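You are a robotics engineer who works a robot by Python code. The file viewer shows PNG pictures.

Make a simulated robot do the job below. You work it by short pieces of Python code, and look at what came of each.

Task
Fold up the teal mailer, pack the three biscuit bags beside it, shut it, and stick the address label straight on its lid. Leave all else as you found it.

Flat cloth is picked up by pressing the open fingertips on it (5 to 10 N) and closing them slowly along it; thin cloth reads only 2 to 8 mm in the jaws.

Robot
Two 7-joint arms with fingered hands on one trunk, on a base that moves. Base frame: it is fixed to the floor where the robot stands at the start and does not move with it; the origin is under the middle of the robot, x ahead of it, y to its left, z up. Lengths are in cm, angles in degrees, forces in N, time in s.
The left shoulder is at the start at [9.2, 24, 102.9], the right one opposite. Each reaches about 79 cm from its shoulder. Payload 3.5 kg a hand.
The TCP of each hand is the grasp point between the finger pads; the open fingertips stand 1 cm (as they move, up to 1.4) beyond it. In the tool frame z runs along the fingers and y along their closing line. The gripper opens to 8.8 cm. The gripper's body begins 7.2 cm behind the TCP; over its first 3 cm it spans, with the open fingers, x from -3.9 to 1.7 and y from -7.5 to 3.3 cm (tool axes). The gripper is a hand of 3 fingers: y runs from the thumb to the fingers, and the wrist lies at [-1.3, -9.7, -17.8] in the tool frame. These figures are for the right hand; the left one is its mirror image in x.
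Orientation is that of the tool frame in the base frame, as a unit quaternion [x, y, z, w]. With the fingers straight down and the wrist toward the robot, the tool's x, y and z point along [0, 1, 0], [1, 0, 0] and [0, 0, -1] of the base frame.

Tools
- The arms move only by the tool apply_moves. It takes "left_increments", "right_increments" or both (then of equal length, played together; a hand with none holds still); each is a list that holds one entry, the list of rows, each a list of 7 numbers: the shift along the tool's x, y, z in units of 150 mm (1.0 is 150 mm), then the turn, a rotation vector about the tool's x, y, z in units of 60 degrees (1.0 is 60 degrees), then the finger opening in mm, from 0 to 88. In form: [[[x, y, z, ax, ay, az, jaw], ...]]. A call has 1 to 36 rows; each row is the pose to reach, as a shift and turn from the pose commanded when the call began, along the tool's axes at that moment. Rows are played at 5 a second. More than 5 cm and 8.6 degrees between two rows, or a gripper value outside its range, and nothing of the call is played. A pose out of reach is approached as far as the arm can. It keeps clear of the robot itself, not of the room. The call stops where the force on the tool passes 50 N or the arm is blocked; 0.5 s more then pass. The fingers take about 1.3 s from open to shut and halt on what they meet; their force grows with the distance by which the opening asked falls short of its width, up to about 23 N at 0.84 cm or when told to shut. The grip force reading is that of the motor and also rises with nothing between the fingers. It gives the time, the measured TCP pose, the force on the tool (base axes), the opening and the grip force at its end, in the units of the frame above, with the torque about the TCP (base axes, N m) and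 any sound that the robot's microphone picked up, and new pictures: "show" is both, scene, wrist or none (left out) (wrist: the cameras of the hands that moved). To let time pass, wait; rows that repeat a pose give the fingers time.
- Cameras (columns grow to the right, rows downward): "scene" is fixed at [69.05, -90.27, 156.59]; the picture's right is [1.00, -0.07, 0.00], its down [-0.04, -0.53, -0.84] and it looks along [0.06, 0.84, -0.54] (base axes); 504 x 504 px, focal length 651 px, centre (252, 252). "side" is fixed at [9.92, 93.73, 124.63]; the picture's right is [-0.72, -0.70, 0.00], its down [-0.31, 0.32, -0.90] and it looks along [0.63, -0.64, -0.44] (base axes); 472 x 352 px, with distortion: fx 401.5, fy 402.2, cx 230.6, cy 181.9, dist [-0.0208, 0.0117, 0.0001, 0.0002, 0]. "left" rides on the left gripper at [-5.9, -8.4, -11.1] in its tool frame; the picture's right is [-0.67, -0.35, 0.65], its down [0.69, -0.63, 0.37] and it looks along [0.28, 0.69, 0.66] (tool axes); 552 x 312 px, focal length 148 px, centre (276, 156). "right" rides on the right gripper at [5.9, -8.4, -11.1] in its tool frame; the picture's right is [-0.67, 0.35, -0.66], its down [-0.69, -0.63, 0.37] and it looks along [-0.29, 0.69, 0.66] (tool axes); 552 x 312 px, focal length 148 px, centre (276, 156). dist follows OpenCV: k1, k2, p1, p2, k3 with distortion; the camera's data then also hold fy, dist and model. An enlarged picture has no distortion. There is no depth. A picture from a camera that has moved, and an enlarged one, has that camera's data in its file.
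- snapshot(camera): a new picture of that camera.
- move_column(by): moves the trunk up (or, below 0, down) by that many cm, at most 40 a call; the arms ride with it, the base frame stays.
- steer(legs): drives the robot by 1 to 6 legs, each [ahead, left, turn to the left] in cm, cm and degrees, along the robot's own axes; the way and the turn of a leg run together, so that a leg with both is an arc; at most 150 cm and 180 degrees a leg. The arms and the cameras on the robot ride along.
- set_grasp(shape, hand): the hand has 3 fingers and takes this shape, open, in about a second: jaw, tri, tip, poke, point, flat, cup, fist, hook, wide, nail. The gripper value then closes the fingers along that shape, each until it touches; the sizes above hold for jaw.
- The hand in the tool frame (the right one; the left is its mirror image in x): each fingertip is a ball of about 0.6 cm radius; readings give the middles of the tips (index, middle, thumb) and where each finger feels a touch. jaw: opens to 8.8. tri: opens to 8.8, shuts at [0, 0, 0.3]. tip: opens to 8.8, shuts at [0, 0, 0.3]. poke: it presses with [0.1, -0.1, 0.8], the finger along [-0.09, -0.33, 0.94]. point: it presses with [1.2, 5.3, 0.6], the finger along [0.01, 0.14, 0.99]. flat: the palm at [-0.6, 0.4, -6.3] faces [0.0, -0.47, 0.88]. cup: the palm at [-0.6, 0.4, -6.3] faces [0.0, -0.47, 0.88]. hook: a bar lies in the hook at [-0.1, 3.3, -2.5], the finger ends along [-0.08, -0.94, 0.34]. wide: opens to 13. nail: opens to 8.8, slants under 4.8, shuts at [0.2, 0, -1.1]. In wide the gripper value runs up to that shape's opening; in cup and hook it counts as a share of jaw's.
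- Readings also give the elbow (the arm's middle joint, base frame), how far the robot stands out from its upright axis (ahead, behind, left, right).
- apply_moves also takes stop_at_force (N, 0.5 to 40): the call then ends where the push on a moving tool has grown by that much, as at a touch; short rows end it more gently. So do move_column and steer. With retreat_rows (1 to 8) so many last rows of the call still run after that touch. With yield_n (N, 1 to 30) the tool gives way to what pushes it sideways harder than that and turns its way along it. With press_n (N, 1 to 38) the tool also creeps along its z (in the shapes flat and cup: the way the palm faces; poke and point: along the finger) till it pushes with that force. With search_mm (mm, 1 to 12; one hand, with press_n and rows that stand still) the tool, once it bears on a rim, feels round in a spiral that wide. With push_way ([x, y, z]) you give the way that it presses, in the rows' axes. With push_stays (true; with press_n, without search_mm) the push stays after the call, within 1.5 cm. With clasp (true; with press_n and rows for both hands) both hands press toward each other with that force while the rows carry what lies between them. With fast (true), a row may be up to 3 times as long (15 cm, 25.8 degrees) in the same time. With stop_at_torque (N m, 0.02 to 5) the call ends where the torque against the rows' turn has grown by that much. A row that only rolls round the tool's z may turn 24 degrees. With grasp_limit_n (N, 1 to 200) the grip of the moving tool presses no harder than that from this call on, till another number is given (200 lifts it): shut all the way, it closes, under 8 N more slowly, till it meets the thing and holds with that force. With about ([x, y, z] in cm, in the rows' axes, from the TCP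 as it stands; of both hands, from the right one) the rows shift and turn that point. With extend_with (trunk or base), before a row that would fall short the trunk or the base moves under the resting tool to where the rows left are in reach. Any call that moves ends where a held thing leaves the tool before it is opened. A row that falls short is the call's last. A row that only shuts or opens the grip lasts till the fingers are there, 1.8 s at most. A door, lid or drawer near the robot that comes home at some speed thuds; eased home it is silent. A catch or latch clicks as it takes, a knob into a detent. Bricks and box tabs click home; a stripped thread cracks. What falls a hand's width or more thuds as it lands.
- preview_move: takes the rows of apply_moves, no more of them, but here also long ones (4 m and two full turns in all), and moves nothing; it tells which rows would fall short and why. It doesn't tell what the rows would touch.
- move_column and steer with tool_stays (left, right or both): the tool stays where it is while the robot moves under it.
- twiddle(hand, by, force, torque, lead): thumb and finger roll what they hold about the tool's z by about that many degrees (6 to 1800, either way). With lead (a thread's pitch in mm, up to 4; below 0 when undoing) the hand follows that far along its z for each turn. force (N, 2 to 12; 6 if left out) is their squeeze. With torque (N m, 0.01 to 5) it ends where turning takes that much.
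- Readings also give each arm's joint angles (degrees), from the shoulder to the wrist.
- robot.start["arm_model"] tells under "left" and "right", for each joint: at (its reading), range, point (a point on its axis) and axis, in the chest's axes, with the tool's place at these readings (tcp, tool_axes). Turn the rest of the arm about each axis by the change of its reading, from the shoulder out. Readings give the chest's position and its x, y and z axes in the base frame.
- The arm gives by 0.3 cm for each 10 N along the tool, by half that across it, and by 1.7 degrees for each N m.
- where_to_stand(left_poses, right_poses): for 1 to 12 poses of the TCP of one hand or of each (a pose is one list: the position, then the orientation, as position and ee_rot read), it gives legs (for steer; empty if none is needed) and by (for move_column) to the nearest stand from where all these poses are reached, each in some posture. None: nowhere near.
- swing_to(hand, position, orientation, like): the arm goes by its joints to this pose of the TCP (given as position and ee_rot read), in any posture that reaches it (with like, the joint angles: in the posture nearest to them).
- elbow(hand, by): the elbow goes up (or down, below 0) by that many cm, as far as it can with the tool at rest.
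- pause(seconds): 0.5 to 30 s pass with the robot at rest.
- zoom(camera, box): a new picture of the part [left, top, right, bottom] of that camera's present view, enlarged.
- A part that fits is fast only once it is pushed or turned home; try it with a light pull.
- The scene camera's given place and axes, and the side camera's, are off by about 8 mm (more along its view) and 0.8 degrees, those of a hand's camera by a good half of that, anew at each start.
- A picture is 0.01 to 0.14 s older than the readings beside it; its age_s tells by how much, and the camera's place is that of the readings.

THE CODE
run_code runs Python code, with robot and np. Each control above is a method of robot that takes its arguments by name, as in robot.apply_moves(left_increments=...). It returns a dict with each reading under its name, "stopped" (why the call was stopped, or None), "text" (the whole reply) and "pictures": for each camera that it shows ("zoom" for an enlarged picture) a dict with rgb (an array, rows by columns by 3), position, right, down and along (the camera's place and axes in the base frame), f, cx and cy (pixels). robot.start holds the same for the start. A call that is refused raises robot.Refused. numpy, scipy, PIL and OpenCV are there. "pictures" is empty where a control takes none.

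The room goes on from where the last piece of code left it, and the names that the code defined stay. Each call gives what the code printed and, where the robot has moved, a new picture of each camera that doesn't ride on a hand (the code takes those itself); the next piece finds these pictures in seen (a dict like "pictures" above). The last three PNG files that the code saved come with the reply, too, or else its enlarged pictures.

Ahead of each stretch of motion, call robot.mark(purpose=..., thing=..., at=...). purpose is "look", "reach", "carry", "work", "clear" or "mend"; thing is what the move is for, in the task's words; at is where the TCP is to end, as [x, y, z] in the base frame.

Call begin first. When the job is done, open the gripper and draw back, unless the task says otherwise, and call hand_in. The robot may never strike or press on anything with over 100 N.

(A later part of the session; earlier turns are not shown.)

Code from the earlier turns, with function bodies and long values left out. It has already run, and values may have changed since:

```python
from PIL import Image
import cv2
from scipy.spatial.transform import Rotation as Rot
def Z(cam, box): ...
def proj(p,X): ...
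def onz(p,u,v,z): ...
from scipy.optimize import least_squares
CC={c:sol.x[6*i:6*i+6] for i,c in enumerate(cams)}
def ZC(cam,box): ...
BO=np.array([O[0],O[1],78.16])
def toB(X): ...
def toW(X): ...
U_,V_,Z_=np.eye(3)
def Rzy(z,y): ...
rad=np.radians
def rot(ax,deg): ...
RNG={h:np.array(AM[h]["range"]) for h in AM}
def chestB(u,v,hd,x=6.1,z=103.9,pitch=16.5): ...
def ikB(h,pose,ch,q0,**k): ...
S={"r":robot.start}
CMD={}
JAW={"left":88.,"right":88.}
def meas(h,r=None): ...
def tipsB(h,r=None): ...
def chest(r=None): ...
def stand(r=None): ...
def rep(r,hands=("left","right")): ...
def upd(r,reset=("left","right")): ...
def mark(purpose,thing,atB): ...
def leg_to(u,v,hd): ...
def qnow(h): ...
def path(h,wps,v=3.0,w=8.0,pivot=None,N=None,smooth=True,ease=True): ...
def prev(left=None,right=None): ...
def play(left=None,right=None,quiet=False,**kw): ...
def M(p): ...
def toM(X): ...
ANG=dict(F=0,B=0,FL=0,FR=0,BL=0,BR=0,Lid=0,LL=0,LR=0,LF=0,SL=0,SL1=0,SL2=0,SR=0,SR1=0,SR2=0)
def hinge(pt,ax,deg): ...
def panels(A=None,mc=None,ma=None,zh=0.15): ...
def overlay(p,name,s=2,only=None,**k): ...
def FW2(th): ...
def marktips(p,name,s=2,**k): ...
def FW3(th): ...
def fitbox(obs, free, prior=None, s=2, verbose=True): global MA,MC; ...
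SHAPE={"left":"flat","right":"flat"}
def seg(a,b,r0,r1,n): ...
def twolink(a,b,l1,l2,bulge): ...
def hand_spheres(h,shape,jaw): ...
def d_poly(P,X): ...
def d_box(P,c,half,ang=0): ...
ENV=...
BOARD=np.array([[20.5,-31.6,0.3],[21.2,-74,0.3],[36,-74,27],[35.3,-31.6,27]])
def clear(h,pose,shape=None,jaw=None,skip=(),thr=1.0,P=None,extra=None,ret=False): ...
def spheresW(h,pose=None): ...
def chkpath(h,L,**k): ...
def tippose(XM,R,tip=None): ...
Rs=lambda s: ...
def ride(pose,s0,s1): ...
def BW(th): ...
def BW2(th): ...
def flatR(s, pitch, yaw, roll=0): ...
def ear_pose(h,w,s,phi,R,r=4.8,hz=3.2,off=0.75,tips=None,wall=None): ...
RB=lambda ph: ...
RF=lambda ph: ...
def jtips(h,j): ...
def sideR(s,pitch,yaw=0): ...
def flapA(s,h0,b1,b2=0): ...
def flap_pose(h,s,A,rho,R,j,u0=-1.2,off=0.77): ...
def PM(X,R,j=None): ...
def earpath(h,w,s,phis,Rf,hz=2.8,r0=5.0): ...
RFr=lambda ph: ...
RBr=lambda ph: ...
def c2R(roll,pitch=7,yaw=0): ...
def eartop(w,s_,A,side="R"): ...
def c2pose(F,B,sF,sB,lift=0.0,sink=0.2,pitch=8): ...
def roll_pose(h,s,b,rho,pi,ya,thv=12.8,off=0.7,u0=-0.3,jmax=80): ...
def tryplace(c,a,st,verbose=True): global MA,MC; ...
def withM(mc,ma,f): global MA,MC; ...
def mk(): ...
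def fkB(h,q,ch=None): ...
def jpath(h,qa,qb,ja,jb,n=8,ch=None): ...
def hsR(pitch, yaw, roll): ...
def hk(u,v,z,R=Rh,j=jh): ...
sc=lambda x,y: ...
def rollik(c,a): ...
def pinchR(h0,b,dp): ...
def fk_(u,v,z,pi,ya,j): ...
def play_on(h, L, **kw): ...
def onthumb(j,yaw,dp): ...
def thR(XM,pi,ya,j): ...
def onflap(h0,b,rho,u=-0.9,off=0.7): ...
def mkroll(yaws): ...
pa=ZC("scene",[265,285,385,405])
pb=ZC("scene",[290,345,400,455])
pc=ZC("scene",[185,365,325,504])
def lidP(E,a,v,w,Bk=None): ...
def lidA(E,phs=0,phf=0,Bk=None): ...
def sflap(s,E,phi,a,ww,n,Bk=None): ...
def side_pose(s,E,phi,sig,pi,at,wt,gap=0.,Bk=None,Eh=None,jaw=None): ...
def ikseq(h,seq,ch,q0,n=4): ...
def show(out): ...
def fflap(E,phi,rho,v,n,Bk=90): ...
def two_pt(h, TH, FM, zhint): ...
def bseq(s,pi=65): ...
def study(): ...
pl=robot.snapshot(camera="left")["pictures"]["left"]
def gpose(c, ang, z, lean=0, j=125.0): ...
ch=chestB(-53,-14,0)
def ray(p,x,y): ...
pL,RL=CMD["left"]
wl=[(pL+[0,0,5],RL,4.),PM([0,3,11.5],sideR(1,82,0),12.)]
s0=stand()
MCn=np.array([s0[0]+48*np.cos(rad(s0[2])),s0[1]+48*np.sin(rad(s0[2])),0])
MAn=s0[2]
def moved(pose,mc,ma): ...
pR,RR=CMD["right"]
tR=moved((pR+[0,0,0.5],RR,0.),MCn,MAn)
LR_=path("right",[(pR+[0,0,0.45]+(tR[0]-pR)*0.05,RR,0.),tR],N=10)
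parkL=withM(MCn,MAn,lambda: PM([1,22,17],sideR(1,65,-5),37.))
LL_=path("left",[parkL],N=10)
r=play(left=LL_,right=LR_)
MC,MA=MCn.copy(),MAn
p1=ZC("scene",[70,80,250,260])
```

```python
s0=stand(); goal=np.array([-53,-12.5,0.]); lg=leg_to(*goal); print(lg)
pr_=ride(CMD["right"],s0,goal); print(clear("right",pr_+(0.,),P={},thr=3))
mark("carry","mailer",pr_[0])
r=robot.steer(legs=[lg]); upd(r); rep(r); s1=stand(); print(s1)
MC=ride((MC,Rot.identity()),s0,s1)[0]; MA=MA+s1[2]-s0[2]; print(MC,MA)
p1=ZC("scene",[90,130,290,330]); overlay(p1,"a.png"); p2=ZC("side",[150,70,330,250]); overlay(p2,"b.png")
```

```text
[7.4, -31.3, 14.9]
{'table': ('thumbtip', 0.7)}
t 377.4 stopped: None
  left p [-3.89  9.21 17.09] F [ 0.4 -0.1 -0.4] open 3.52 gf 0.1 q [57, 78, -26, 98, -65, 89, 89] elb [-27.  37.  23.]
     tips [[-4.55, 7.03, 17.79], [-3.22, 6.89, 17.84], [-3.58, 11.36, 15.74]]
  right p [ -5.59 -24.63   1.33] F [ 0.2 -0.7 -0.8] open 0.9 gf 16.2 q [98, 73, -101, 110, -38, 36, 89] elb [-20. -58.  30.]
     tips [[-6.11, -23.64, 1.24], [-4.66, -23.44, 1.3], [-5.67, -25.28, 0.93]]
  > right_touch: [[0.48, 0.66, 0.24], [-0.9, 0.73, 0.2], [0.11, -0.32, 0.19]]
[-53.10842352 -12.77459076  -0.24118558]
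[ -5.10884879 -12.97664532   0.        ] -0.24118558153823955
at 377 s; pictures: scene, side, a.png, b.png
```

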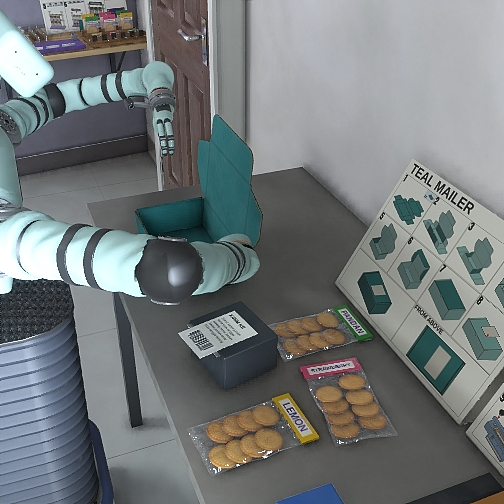

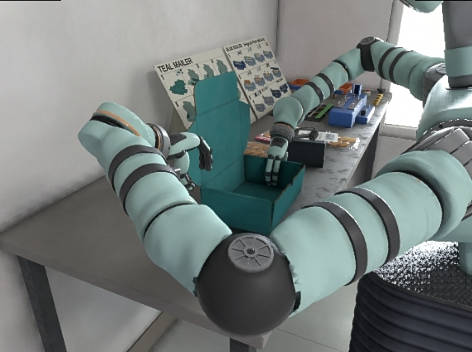

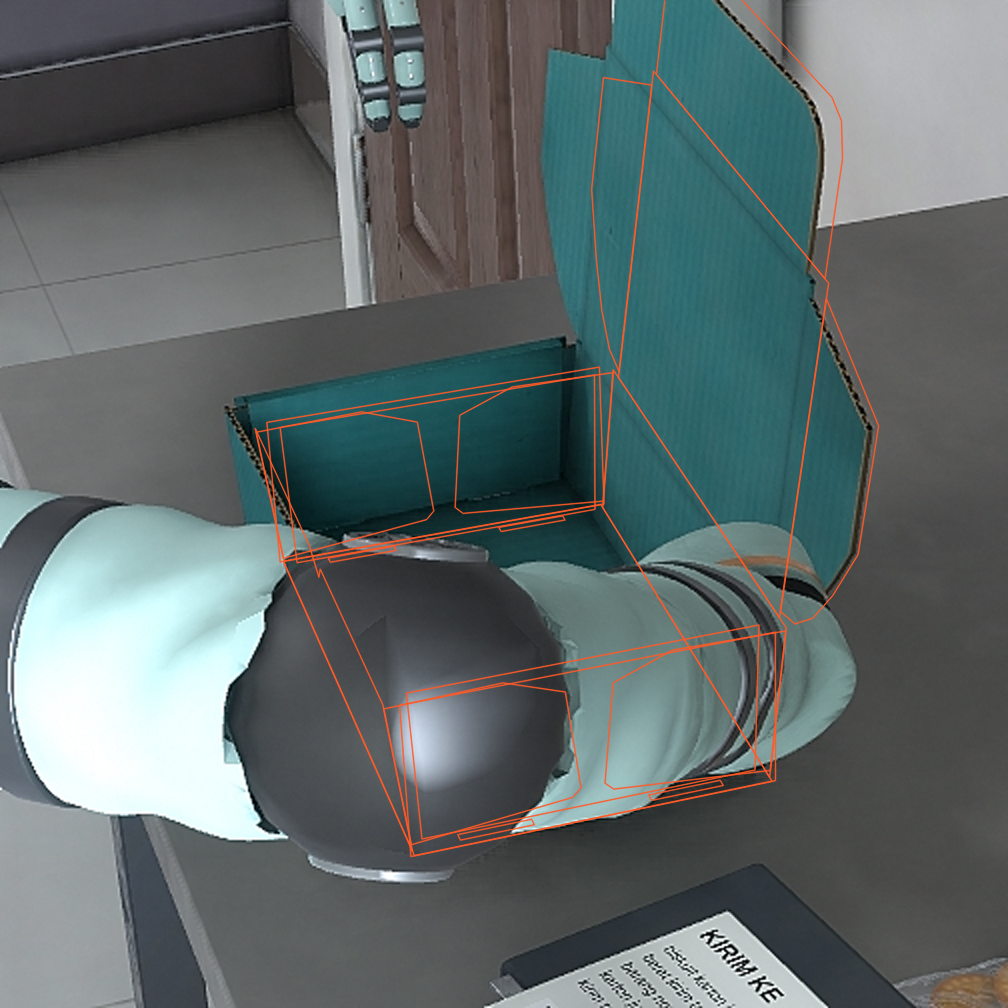

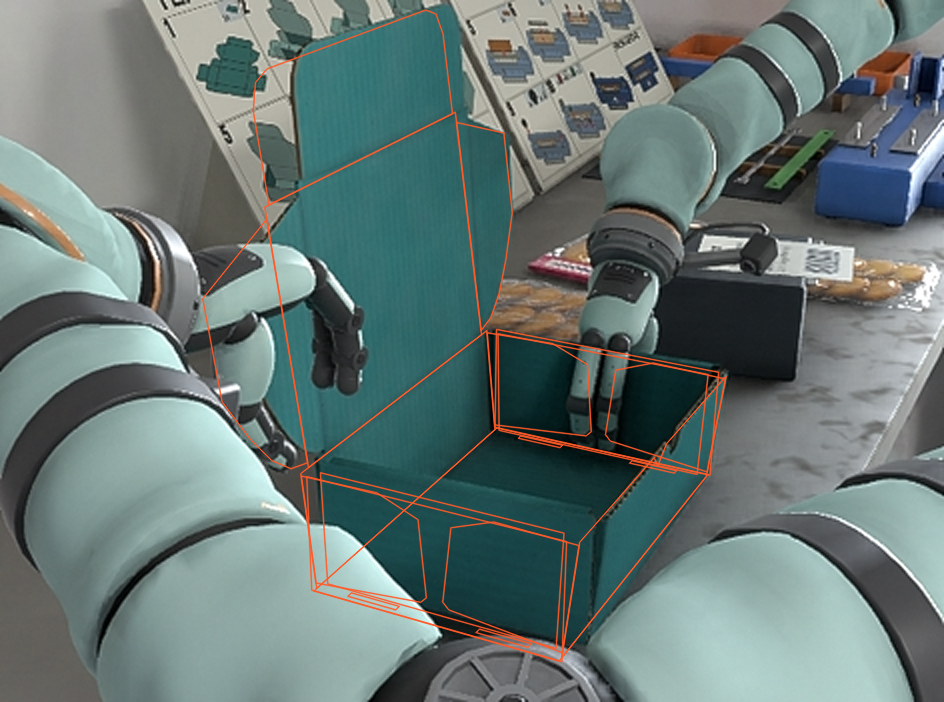

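```python
def pB(p,x,y,z,s=2): return toB(onz(p,x/s,y/s,BO[2]+z))
BAG={}
for n,p,hd,en in (("pandan",pa,[(569,194),(680,167),(906,434),(789,461)],[(162,646),(22,337)]),("straw",pb,[(140,306),(92,200),(602,114),(656,217)],[(990,826),(416,931)]),("lemon",pc,[(629,247),(744,208),(966,522),(845,567)],[(190,812),(12,466)])):
    H=np.array([pB(p,x,y,1.0) for x,y in hd]); E_=np.array([pB(p,x,y,0.75) for x,y in en])
    top_=(H[1]+H[2])/2; end=E_.mean(0); ax=top_-end; ax[2]=0; Ln=np.linalg.norm(ax); ax/=Ln
    BAG[n]=dict(c=(top_+end)/2,ax=ax,L=Ln,H=H,E=E_)
    print(n,"c",BAG[n]["c"].round(2),"ang",np.degrees(np.arctan2(ax[1],ax[0])).round(1),"L",Ln.round(2),"W",np.linalg.norm(H[1]-H[2]).round(2),np.linalg.norm(E_[0]-E_[1]).round(2),"hdr",np.linalg.norm(H[0]-H[1]).round(2))
    print(H.round(1)[:,:2].tolist(),E_.round(1)[:,:2].tolist())
print(BOARD.round(1))
p2=ZC("side",[240,105,335,176]); Image.fromarray(cv2.resize(p2["rgb"],None,fx=2,fy=2,interpolation=cv2.INTER_CUBIC)).save("b.png")
pr=robot.snapshot(camera="right")["pictures"]["right"]; Image.fromarray(cv2.resize(pr["rgb"],None,fx=2,fy=2)).save("c.png")
```

```text
pandan c [ 10.2  -44.9    0.87] ang 1.2 L 17.4 W 10.44 10.65 hdr 2.93
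[[15.9, -39.5], [18.8, -39.5], [19.0, -49.9], [16.1, -49.9]] [[1.0, -50.4], [2.0, -39.8]]
straw c [  7.02 -62.3    0.87] ang 83.1 L 18.04 W 10.37 10.24 hdr 2.97
[[2.6, -55.7], [2.9, -52.8], [13.2, -53.9], [12.8, -56.9]] [[11.0, -71.9], [0.9, -70.6]]
lemon c [-10.02 -63.67   0.87] ang 4.3 L 17.91 W 10.29 10.06 hdr 2.97
[[-4.4, -58.1], [-1.5, -57.9], [-0.7, -68.1], [-3.7, -68.4]] [[-18.5, -69.3], [-19.4, -59.3]]
[[ 20.5 -31.6   0.3]
 [ 21.2 -74.    0.3]
 [ 36.  -74.   27. ]
 [ 35.3 -31.6  27. ]]
at 377 s; pictures: b.png, c.png
```

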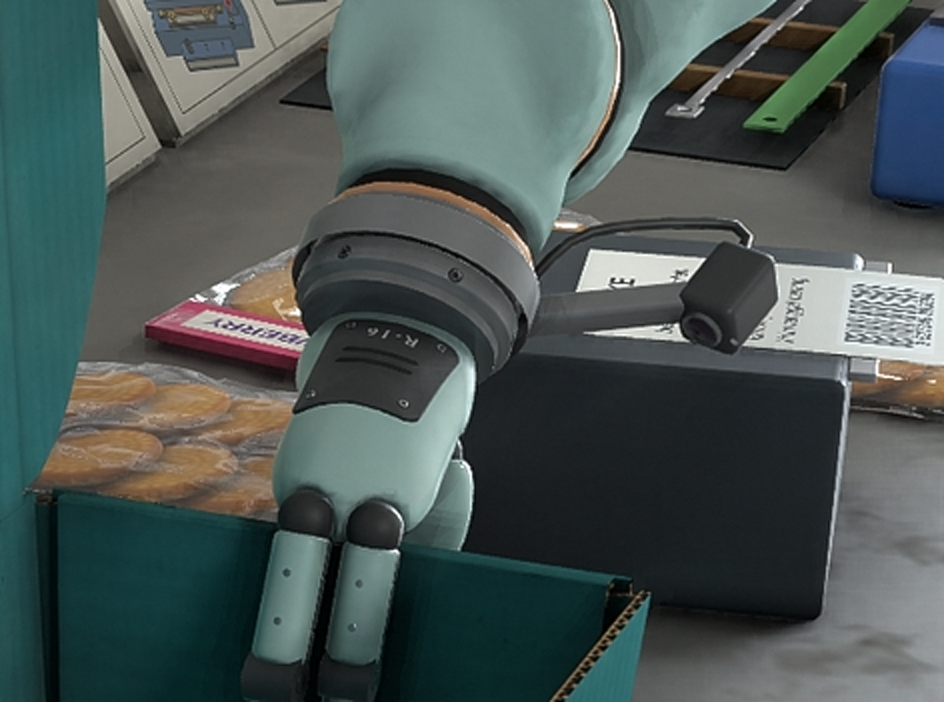

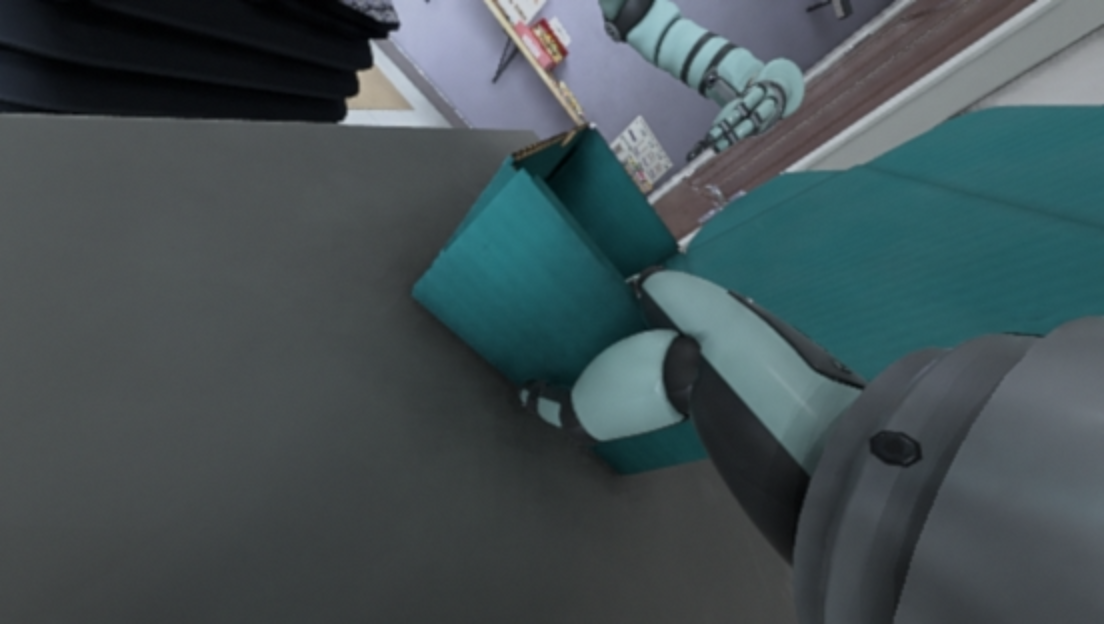

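```python
pR,RR=CMD["right"]
R1=rot(Z_,-3)*rot(U_,-3)*RR
L1=path("right",[(pR+[0,0,-0.05],R1,0.)],N=3)+[(pR+[0,0,-0.05],R1,j) for j in (12.,20.,26.)]
mark("carry","mailer",pR)
r=play_on("right",L1); rep(r,("right",))
def gpose(c,ang,z,lean=0,j=125.):
    y=np.array([np.cos(rad(ang)),np.sin(rad(ang)),0]); R=rot(V_,-lean)*Rzy([0,0,-1],y)
    return (np.array([c[0],c[1],z]),R,j)
b=BAG["lemon"]; gc=b["c"]-1.2*b["ax"]; ga=94.3
pR=CMD["right"][0]
wp=[(pR+[0,0,5],rot(U_,-4)*R1,30.),(pR+[0,-1,10.5],gpose(gc,90,0)[1],40.),gpose(((pR[0]+gc[0])/2,-45),92,13.5,j=75.),gpose((gc[0],gc[1]+2),ga,11.5,j=88.),gpose(gc,ga,7,j=88.)]
L=path("right",wp,v=4.0,w=8); print(len(L)); prev(right=L)
chkpath("right",L[1:],thr=0.6)
```

```text
t 379.8 stopped: None
  right p [ -5.64 -24.51   1.36] F [-0.1  2.   2.8] open 2.49 gf 0.1 q [103, 73, -106, 112, -40, 31, 97] elb [-20. -57.  32.]
     tips [[-6.13, -22.55, 1.43], [-4.71, -22.55, 1.44], [-5.66, -26.2, 0.87]]
  > left_mean force: [-0.14, -0.11, 0.18]
  > right_mean force: [-0.02, 0.16, 1.16]
  > right_touch: [-, -, [0.27, -2.03, 0.96]]
  > right joints allow a turn about the tool's z of: [120.0, -270.0]
15
every row is in reach
right fingertips at the last pose, as now bent (base frame): [[71.7, -17.7, 84.7], [73.0, -17.2, 84.7], [73.5, -21.0, 84.8]]
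at 380 s; pictures: scene, side
```

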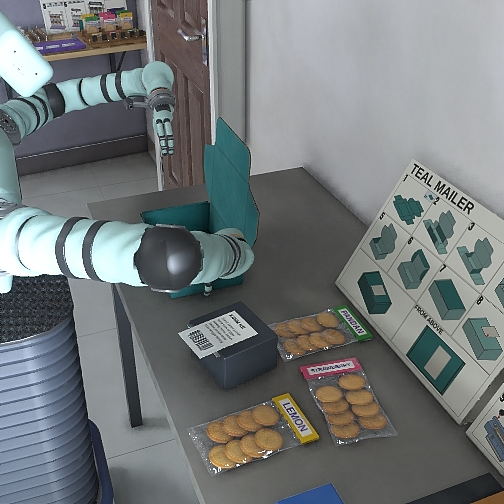

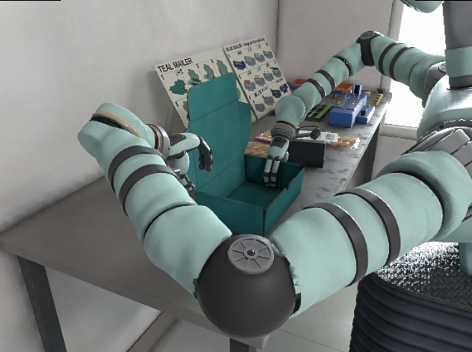

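```python
mark("reach","lemon biscuit bag",gpose(gc,ga,1)[0])
r=play(right=L,quiet=True,grasp_limit_n=8)
r=robot.set_grasp(shape="wide",hand="right"); SHAPE["right"]="wide"; JAW["right"]=130.; S["r"]=r; rep(r,("right",))
print([l for l in r["text"].split("\n") if l.startswith(("right_fingertips","right_shape"))])
pr=robot.snapshot(camera="right")["pictures"]["right"]
print(CC.keys())
def drawB(p,polys,name,s=2):
    im=cv2.resize(np.ascontiguousarray(p["rgb"]),None,fx=s,fy=s,interpolation=cv2.INTER_CUBIC)
    for X in polys:
        X=np.atleast_2d(X); uv=proj(p,toW(X))*s
        if len(X)>1: cv2.polylines(im,[np.round((uv-.5)*8).astype(np.int32)],True,(255,40,40),1,cv2.LINE_AA,3)
        else: cv2.circle(im,tuple(np.round(uv[0]).astype(int)),4,(255,255,0),1)
    Image.fromarray(im).save(name)
def bagpoly(b): return [b["H"],np.array([b["H"][0],b["H"][3],b["E"][0],b["E"][1]])]
pz=ZC("right",[150,20,430,300]) if "right" in CC else Z("right",[150,20,430,300])
drawB(pz,sum([bagpoly(b) for b in BAG.values()],[])+[t for t in tipsB("right",r)],"c.png")
p1=ZC("scene",[110,100,290,330]); overlay(p1,"a.png")
```

```text
t 384.3 stopped: None
  right p [-11.12 -63.76   6.91] F [ 0.5 -0.1  0.5] open 12.4 gf 0.1 q [109, 105, -119, 79, -62, 99, 33] elb [-35. -65.  34.]
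     tips [[-12.11, -56.96, 7.84], [-10.58, -56.82, 7.88], [-10.66, -70.76, 8.12]]
['right_shape: wide', 'right_fingertips: [[0.48, 6.85, -0.94], [-1.06, 6.88, -0.98], [0.05, -7.02, -1.2]]']
dict_keys(['scene', 'side', 'left', 'right'])
at 384 s; pictures: scene, side, c.png, a.png
```

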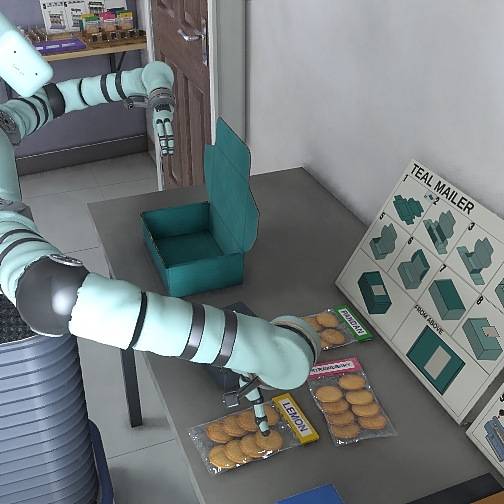

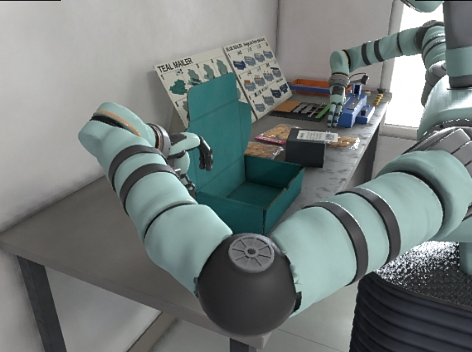

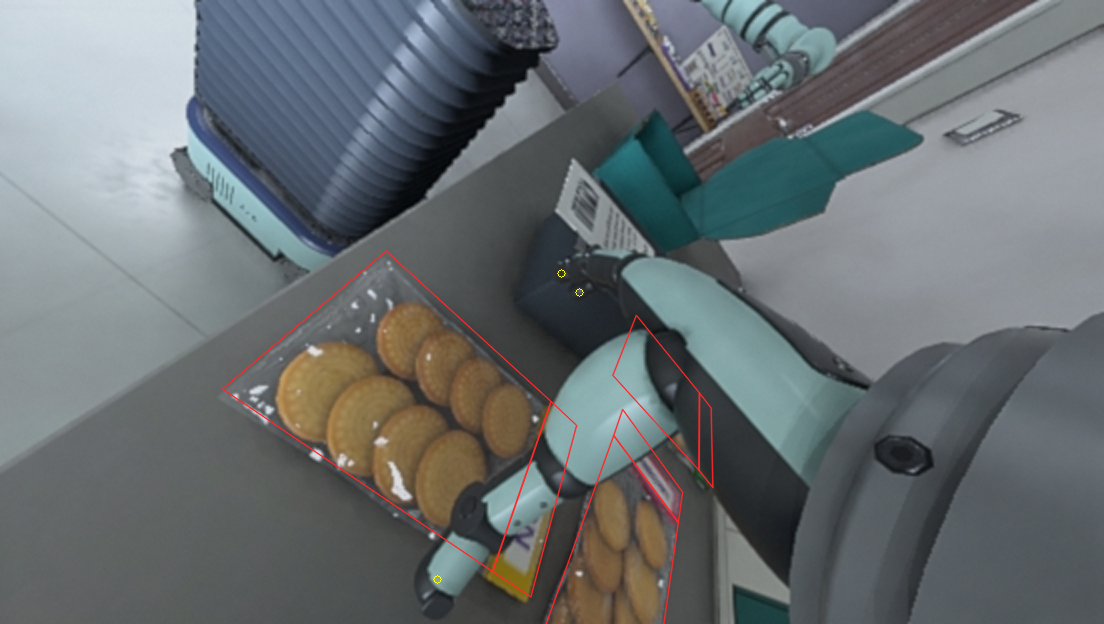

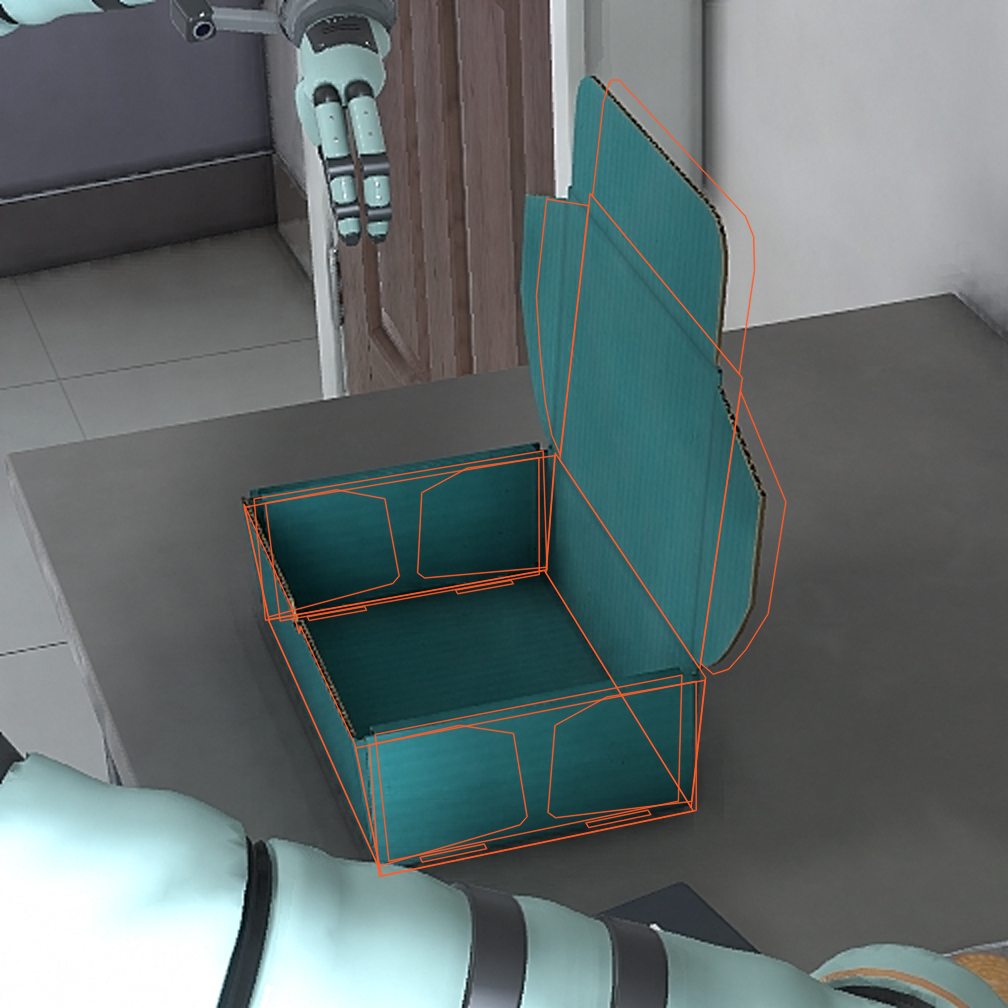

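```python
gc=gc+np.array([0,-0.2,0])
L=path("right",[gpose(gc,ga,1.5,j=117.)],N=4)
r=play(right=L,quiet=True)
print([l for l in r["text"].split("\n") if l.startswith(("right_fingertips"))],r["right_opening"])
L=path("right",[gpose(gc,ga,-0.1,j=117.)],N=5,ease=False)
r=play(right=L,stop_at_force=2)
print([l for l in r["text"].split("\n") if l.startswith(("right_fingertips"))])
pc2=ZC("scene",[185,365,325,504]); Image.fromarray(cv2.resize(pc2["rgb"],None,fx=2,fy=2,interpolation=cv2.INTER_CUBIC)).save("a.png")
```

```text
['right_fingertips: [[0.54, 6.51, -0.75], [-0.99, 6.62, -0.7], [-0.01, -6.51, -0.87]]'] 12.07
t 387.5 stopped: stopped in row 5 (right hand): the force on the tool changed by as much as was asked; the commanded pose now lies on the row's line, as far along as the tool got
  right p [-11.1  -63.82  -0.08] F [-0.2 -0.5  1.3] open 11.79 gf 0.2 q [98, 99, -120, 76, -50, 88, 28] elb [-32. -65.  33.]
     tips [[-12.01, -57.44, 0.63], [-10.7, -57.29, 0.56], [-10.61, -70.21, 0.65]]
  > right_touch: [-, [-0.77, 6.81, -0.02], -]
  > right joints allow a turn about the tool's z of: [70.0, -260.0]
  > stopped in row 5 (right hand): the force on the tool changed by as much as was asked; the commanded pose now lies on the row's line, as far along as the tool got
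['right_fingertips: [[0.44, 6.43, -0.71], [-0.88, 6.48, -0.64], [-0.02, -6.41, -0.73]]']
at 388 s; pictures: scene, side, a.png
```

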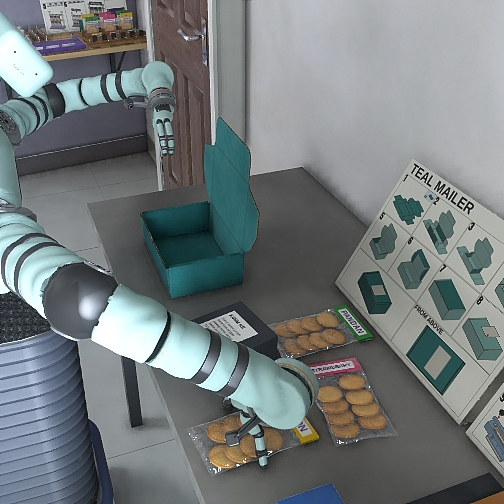

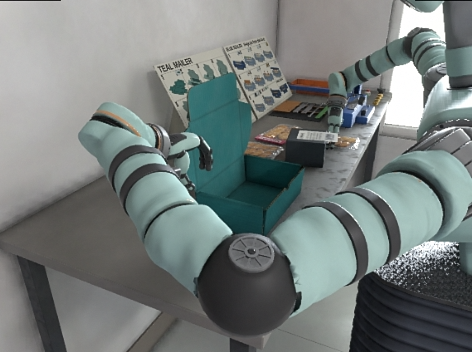

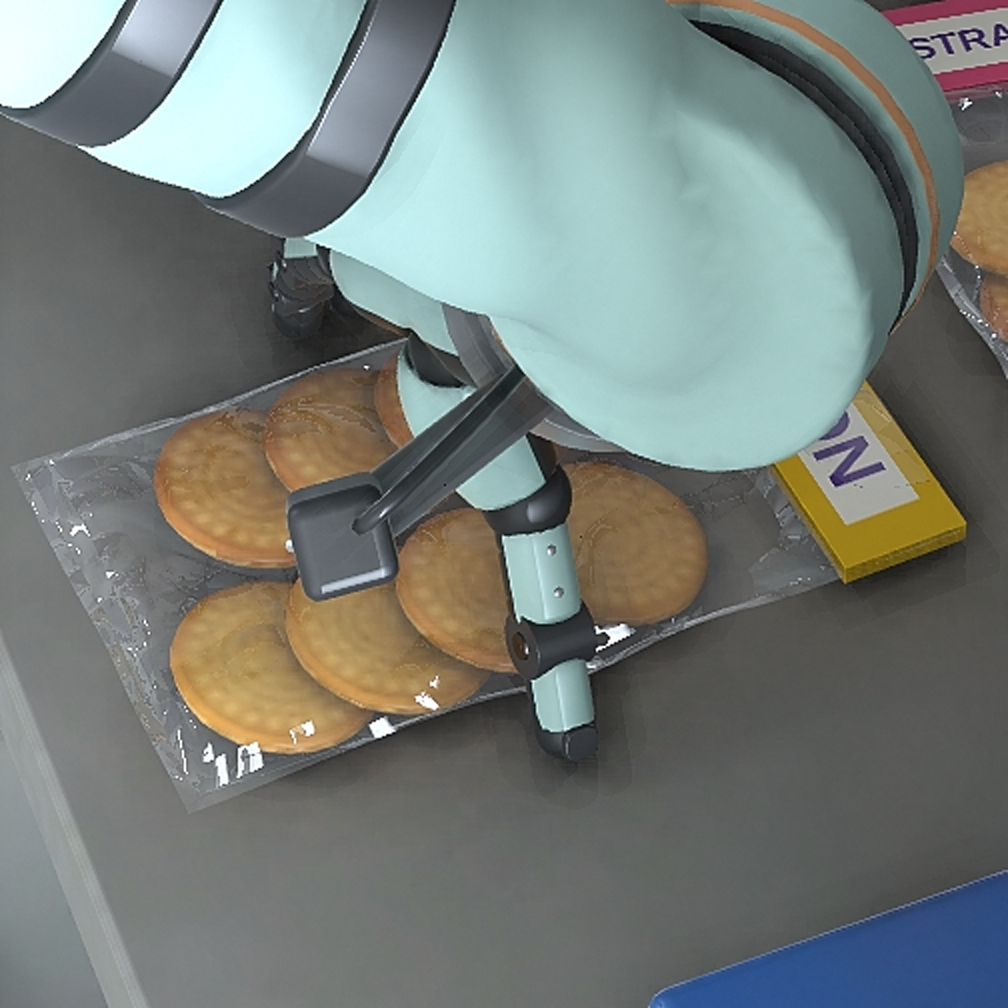

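```python
L=[gpose(gc,ga,z,j=j) for z,j in ((0.15,111.),(0.35,105.),(0.5,99.),(0.58,93.),(0.62,85.),(0.62,75.),(0.62,70.),(0.62,70.))]
r=play_on("right",L,grasp_limit_n=8); rep(r,("right",))
print([l for l in r["text"].split("\n") if l.startswith(("right_fingertips"))])
pc2=ZC("scene",[185,365,325,504]); Image.fromarray(cv2.resize(pc2["rgb"],None,fx=2,fy=2,interpolation=cv2.INTER_CUBIC)).save("a.png")
```

```text
t 389.7 stopped: None
  right p [-11.33 -64.03   0.59] F [-0.5 -0.2 -0.2] open 9.95 gf 7.5 q [99, 100, -120, 76, -52, 90, 28] elb [-33. -64.  33.]
     tips [[-12.16, -58.52, 0.67], [-10.83, -58.37, 0.42], [-10.96, -69.59, 0.79]]
  > left_mean force: [-0.01, 0.3, 0.16]
  > right_mean force: [-0.12, -0.05, 1.2]
  > right_touch: [[0.47, 5.28, 0.05], [-0.88, 5.24, 0.06], [0.0, -5.21, -0.19]]
  > right joints allow a turn about the tool's z of: [70.0, -260.0]
['right_fingertips: [[0.42, 5.56, -0.08], [-0.92, 5.61, 0.17], [0.04, -5.57, -0.2]]']
at 390 s; pictures: scene, side, a.png
```

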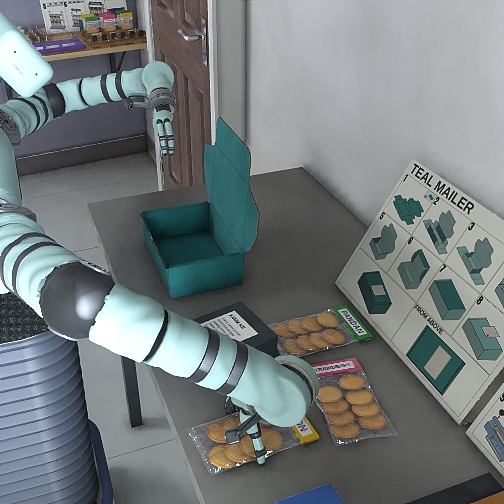

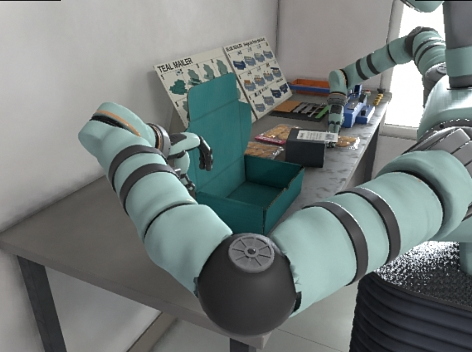

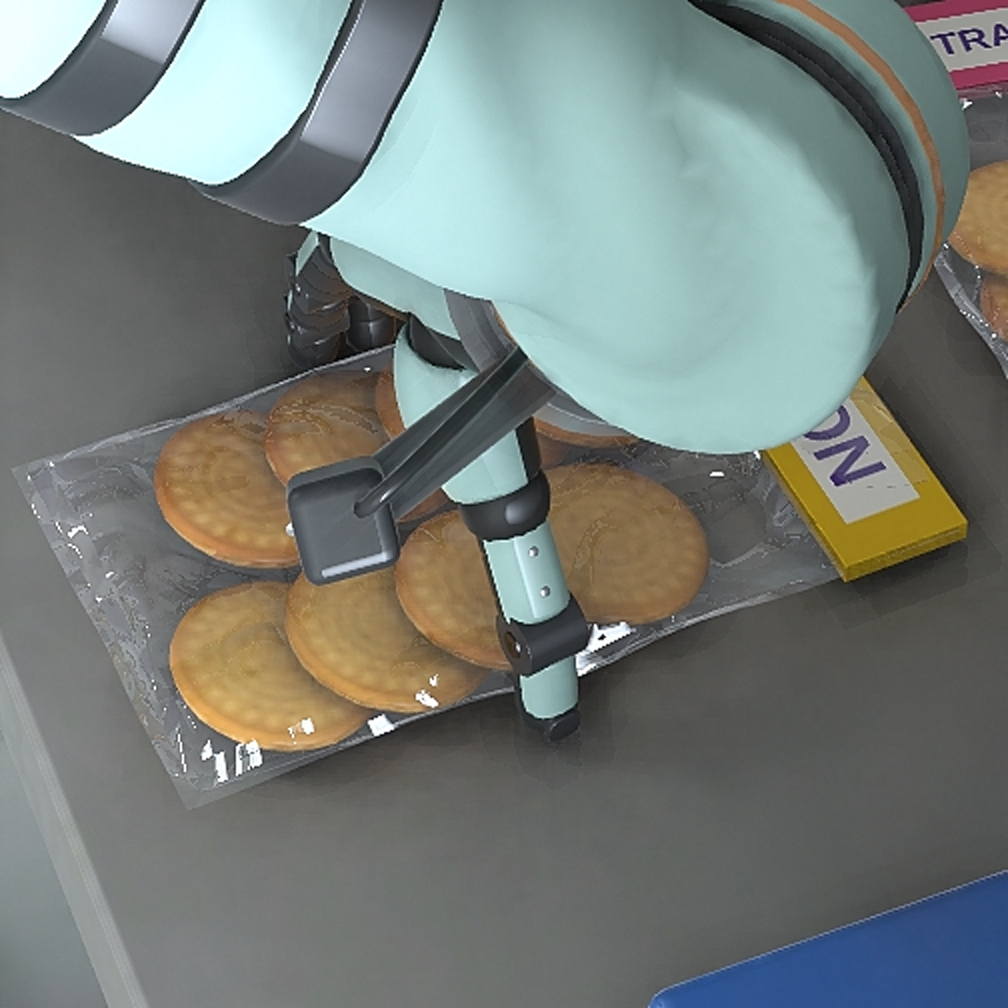

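```python
p1=ZC("scene",[132,180,262,310]); overlay(p1,"a.png",only=["base","F","B","SL","SR"]); p2=ZC("side",[190,135,320,240]); overlay(p2,"b.png",only=["base","F","B","SL","SR"])
```

```text
at 390 s; pictures: a.png, b.png
```

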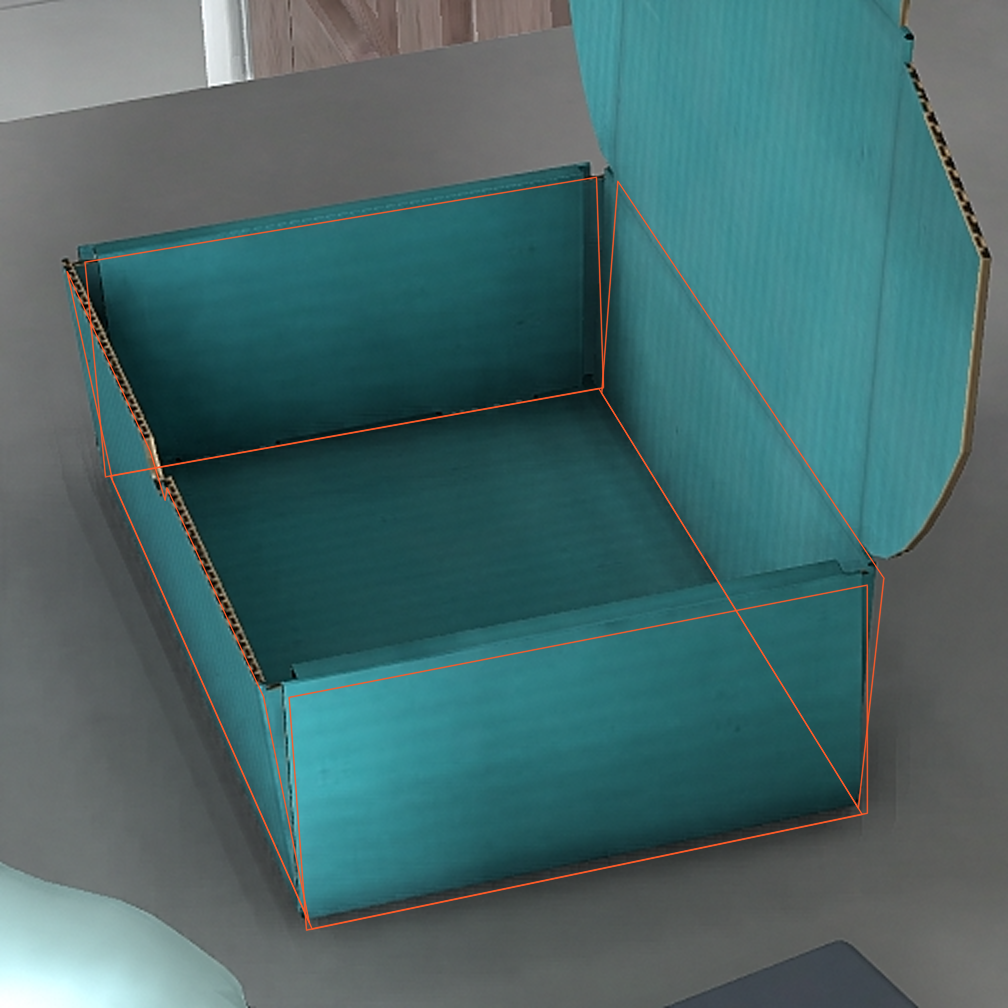

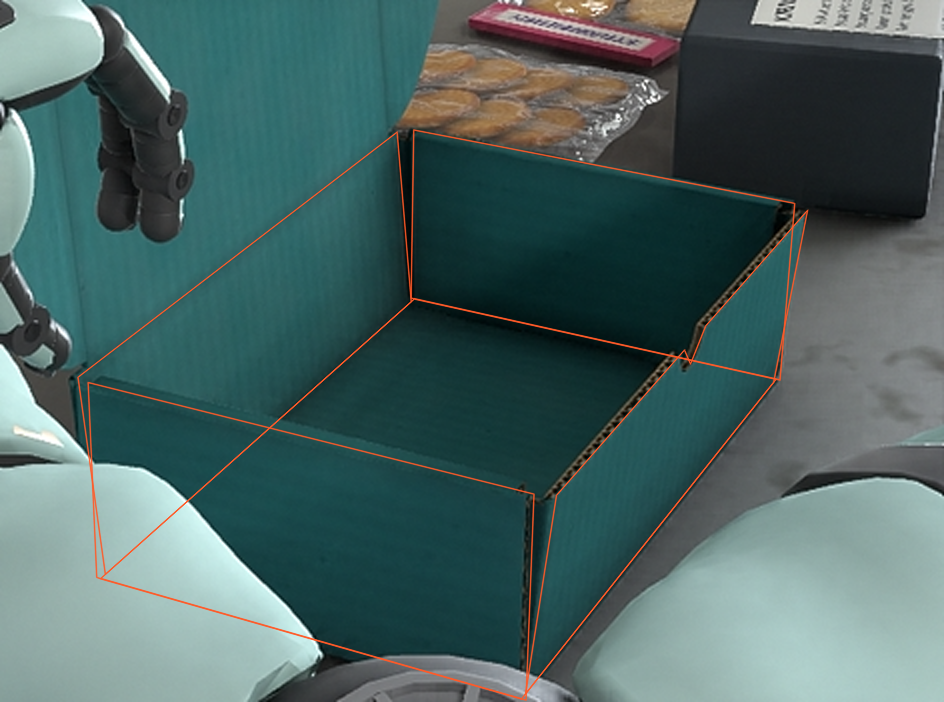

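```python
MC=MC+[0,0.35,0]; ANG.update(F=85.5,B=85,Lid=1)
pl_=M([0.25,1.2,0])
wp=[gpose(gc,ga,5,j=70.),gpose((gc[0],gc[1]+1),ga-8,11,j=70.),gpose((-10.5,-48),55,14,j=70.),gpose((-8.5,-28),12,14,j=70.),gpose(pl_+[-0.6,-2,0],MA,12,j=70.),gpose(pl_,MA,8.5,j=70.)]
L=path("right",wp,v=3.8,w=7.5); print(len(L)); prev(right=L)
show(ikseq("right",[CMD["right"]+(70.,)]+wp+[gpose(pl_,MA,1,j=70.)],chest(),qnow("right")))
chkpath("right",L,thr=1.0,jaw=100,extra=spheresW("left"),skip=("table",))
```

```text
20
right hand would fall short: row 13, 14, 15, 16, 17, 18, 19, 20 (row 13: joint 5, 7 at its end (1 is at the shoulder); short by 0.8 cm and 2.0 degrees; another posture of the arm reaches the last pose; with extend_with the robot looks for a place from which the rows are in reach)
right fingertips at the last pose, as now bent (base frame): [[68.9, 34.6, 86.6], [69.3, 33.2, 86.4], [58.3, 30.9, 86.7]]
    0 [  84  100 -101   76  -56   91   31] e 0.0 elb [-33. -65.  32.]
    1 [ 80 104 -90  78 -63  98  34] e 0.0 elb [-35. -65.  33.]
    2 [ 79 110 -80  83 -64 100  46] e 0.0 elb [-38. -65.  34.]
    3 [ 78 120 -67 121 -60  56 119] e 0.0 elb [-42. -64.  37.]
    4 [  63   53  -20  141 -164  141  172] e 8.49 elb [-20. -55.  16.]
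    5 [  83   34  -44  125 -164  144  172] e 19.7 elb [-13. -44.  18.]
    6 [  78   31  -47  123 -164  137  172] e 21.36 elb [-14. -43.  15.]
    7 [  64   29  -48  125 -164  125  172] e 23.87 elb [-18. -44.   9.]
at 390 s; pictures: scene, side
```

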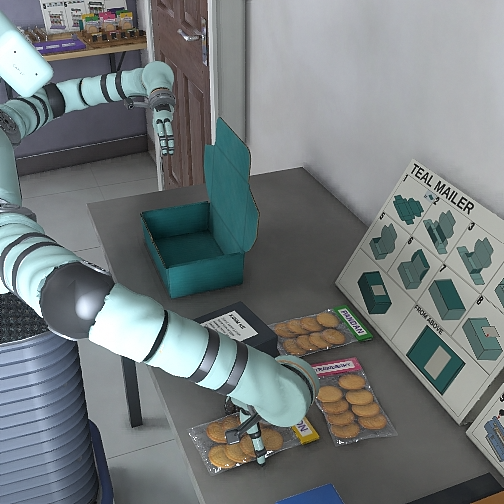

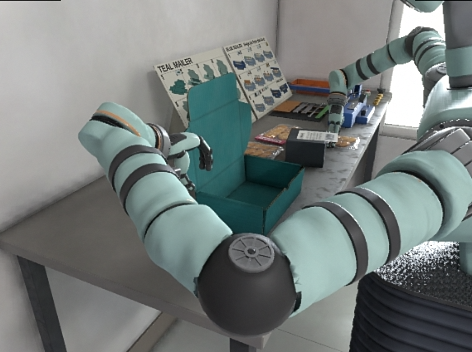

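```python
def postures(h,ps,ch,n=150,seed=0):
    rg=np.random.default_rng(seed); out=[]
    for k in range(n):
        q0=rg.uniform(RNG[h][:,0],RNG[h][:,1]); q0[3]=rg.uniform(60,130); q0[0]=rg.uniform(0,130); q0[1]=rg.uniform(0,110); q0[2]=rg.uniform(-120,0)
        q,e,J=ikB(h,ps[:2],ch,q0,it=50)
        if e<0.1: out.append((q,J[3]))
    return out
ch=chest()
def showp(out):
    for sgn in (1,-1):
        o=sorted([x for x in out if x[0][5]*sgn>0 and x[0][0]>-10 and x[0][2]<30],key=lambda x:x[1][2]); last=-99
        for q,E_ in o:
            if E_[2]-last>5: print("   ",np.round(q).astype(int),E_.round(0)); last=E_[2]
        print()
showp(postures("right",gpose(pl_,MA,1),ch))
showp(postures("right",gpose(pl_,MA,12),ch))
```

```text
[ 41 -12 -27 113 104 138 156] [-30. -27.  -1.]
    [  61   16  -47  114  133  146 -172] [-19. -38.   5.]
    [  73   25  -59  114  155  135 -148] [-15. -40.  11.]
    [ 103   34  -90  115 -164  103 -103] [-11. -40.  27.]
    [ 117   33 -104  115 -151   88  -87] [-12. -37.  33.]
    [ 138   22 -125  114 -135   61  -62] [-15. -30.  42.]

    [  42  -11  -28  113   30 -139   82] [-30. -27.  -1.]
    [  61   15  -46  114   69 -146  124] [-19. -37.   5.]
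    [  71   24  -57  114   76 -137  132] [-16. -40.  10.]
    [  84   31  -70  115   79 -123  137] [-13. -41.  17.]
    [  96   34  -82  115   80 -111  140] [-12. -41.  23.]
    [107  34 -93 115  80 -99 143] [-11. -40.  28.]
    [ 121   31 -108  115   80  -83  146] [-12. -36.  35.]
    [ 140   21 -127  114   78  -59  151] [-16. -29.  42.]

    [  84   24  -48  116  146  163 -172] [-13. -38.  17.]
    [ 104   37  -70  117 -164  122 -123] [-11. -41.  29.]
    [ 127   40  -94  117 -138   93  -99] [-14. -40.  39.]
    [ 141   37 -109  117 -126   75  -87] [-17. -37.  45.]
    [ 159   27 -128  116 -109   49  -74] [-22. -31.  51.]

    [  85   26  -50  116  110 -159  152] [-12. -39.  18.]
    [  96   33  -61  117  103 -136  144] [-11. -41.  24.]
    [ 106   38  -72  117  100 -120  141] [-12. -41.  30.]
    [ 118   40  -85  117   98 -103  138] [-13. -41.  36.]
    [ 133   39 -101  117   97  -84  136] [-15. -39.  42.]
    [ 170   15 -141  116  101  -28  126] [-28. -24.  52.]
at 390 s; pictures: none, as the robot has not moved
```

```python
from scipy.optimize import minimize
def bez(P,t):
    from math import comb
    n=len(P)-1; return sum(comb(n,i)*t**i*(1-t)**(n-i)*P[i] for i in range(n+1))
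BAGPTS=np.array([[x,y,0.9] for x in (-10.3,-5,0,5,8) for y in (-5.3,5.3)])   # tool frame, header toward -x
def obst(X):
    # distance of points to lid, printer, tray walls
    d=np.minimum(d_box(X,ENV["printer"][0],np.array([8.5,6,3.9]),12.7),d_poly(X,BOARD))
    for n in ("Lid","LR","LL","LF","SR","F","B","SL"): d=np.minimum(d,d_poly(X,PN[n][1]))
    return d
def optpath(h,qa,qb,pts,nv=3,n=16,marg=3.0,zmin=9.5,wt=1.0,init=None):
    global PN; PN=panels(); ch=chest(); pa_=fkB(h,qa,ch)[0]; pb_=fkB(h,qb,ch)[0]
    ts=np.linspace(0,1,n+1)
    def mk(x): P=[qa]+list(x.reshape(nv,7))+[qb]; return np.array([bez(P,t) for t in ts])
    def res(x):
        Q=mk(x); ps=[fkB(h,q,ch) for q in Q]; out=[]
        Pp=np.array([p for p,R in ps]); 
        out+=list((np.diff(Q,axis=0)*0.06).ravel())+list((np.diff(Pp,axis=0)*0.5).ravel())+list((np.diff(Pp,2,axis=0)*1.0).ravel())
        X=np.vstack([p+R.apply(pts) for p,R in ps[1:-1]])
        out+=list(np.maximum(0,marg-obst(X))*2)+list(np.maximum(0,zmin-X[:,2])*1.5)
        for p,R in ps[1:-1]: out+=list(R.apply([0,0,1])[:2]*6*wt)
        out+=list((np.maximum(0,Q-(RNG[h][:,1]-10))+np.maximum(0,RNG[h][:,0]+10-Q)).ravel()*0.5)
        return np.array(out)
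    x0=np.array([qa+(qb-qa)*(i+1)/(nv+1) for i in range(nv)]).ravel() if init is None else np.array(init,float).ravel()
    so=least_squares(res,x0,max_nfev=25); return mk(so.x)
import time; t0=time.time()
qa,_,_=ikB("right",gpose((gc[0],gc[1]+0.5),ga-3,10.5)[:2],ch,[105,103,-115,80,-60,98,35])
qb,_,_=ikB("right",gpose(pl_+[-0.3,-0.5,0],MA,11.5)[:2],ch,[115,40,-82,117,98,-106,138])
Q=optpath("right",qa,qb,BAGPTS)
for q in Q:
    p,R=fkB("right",q); z=R.apply([0,0,1]); y=R.apply([0,1,0])
    print(np.round(q).astype(int),p.round(1),"tilt",round(np.degrees(np.arccos(-z[2]))),"yaw",round(np.degrees(np.arctan2(y[1],y[0]))),"clr",obst(p+R.apply(BAGPTS)).min().round(1))
print(time.time()-t0)
```

```text
[ 110  108 -112   80  -66  103   39] [-11.2 -63.5  10.5] tilt 0 yaw 91 clr 4.7
[ 117  102 -120   76  -60   97   48] [ -7.  -61.6  11.2] tilt 0 yaw 85 clr 3.0
[ 123   97 -126   76  -50   88   57] [ -3.3 -58.4  11.6] tilt 2 yaw 79 clr 3.3
[ 127   92 -132   78  -39   77   67] [  0.  -54.4  11.9] tilt 5 yaw 72 clr 3.8
[ 130   88 -136   82  -26   63   75] [  3.2 -50.   12.2] tilt 9 yaw 64 clr 2.9
[ 132   85 -138   86  -12   48   82] [  6.4 -46.   12.6] tilt 15 yaw 54 clr 2.9
[ 132   82 -138   90    3   30   88] [  9.6 -42.7  13.1] tilt 19 yaw 43 clr 3.4
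[ 131   79 -136   94   19   12   92] [ 12.4 -40.4  13.3] tilt 22 yaw 30 clr 4.9
[ 129   76 -131   97   34   -7   94] [ 14.4 -39.   13.1] tilt 22 yaw 18 clr 4.4
[ 126   73 -124   99   49  -26   94] [ 15.1 -37.9  12.5] tilt 19 yaw 8 clr 4.8
[ 123   70 -116  100   64  -44   94] [ 14.3 -36.3  11.8] tilt 14 yaw 1 clr 5.9
[ 120   67 -107  101   76  -61   94] [ 12.5 -34.1  11.4] tilt 8 yaw -2 clr 4.3
[117  63 -98 102  87 -77  95] [  9.9 -31.1  11.5] tilt 7 yaw -2 clr 1.5
[114  58 -90 103  95 -90  98] [  7.1 -27.4  12.1] tilt 10 yaw -1 clr 1.3
[ 113   53  -84  105  100 -100  106] [  4.1 -22.9  12.7] tilt 11 yaw 0 clr 4.5
[ 113   47  -81  110  101 -106  119] [  0.4 -17.7  12.7] tilt 8 yaw 1 clr 1.9
[ 115   41  -83  118   98 -107  139] [ -5.2 -11.9  11.5] tilt 0 yaw 0 clr 3.0
9.739320278167725
at 390 s; pictures: none, as the robot has not moved
```

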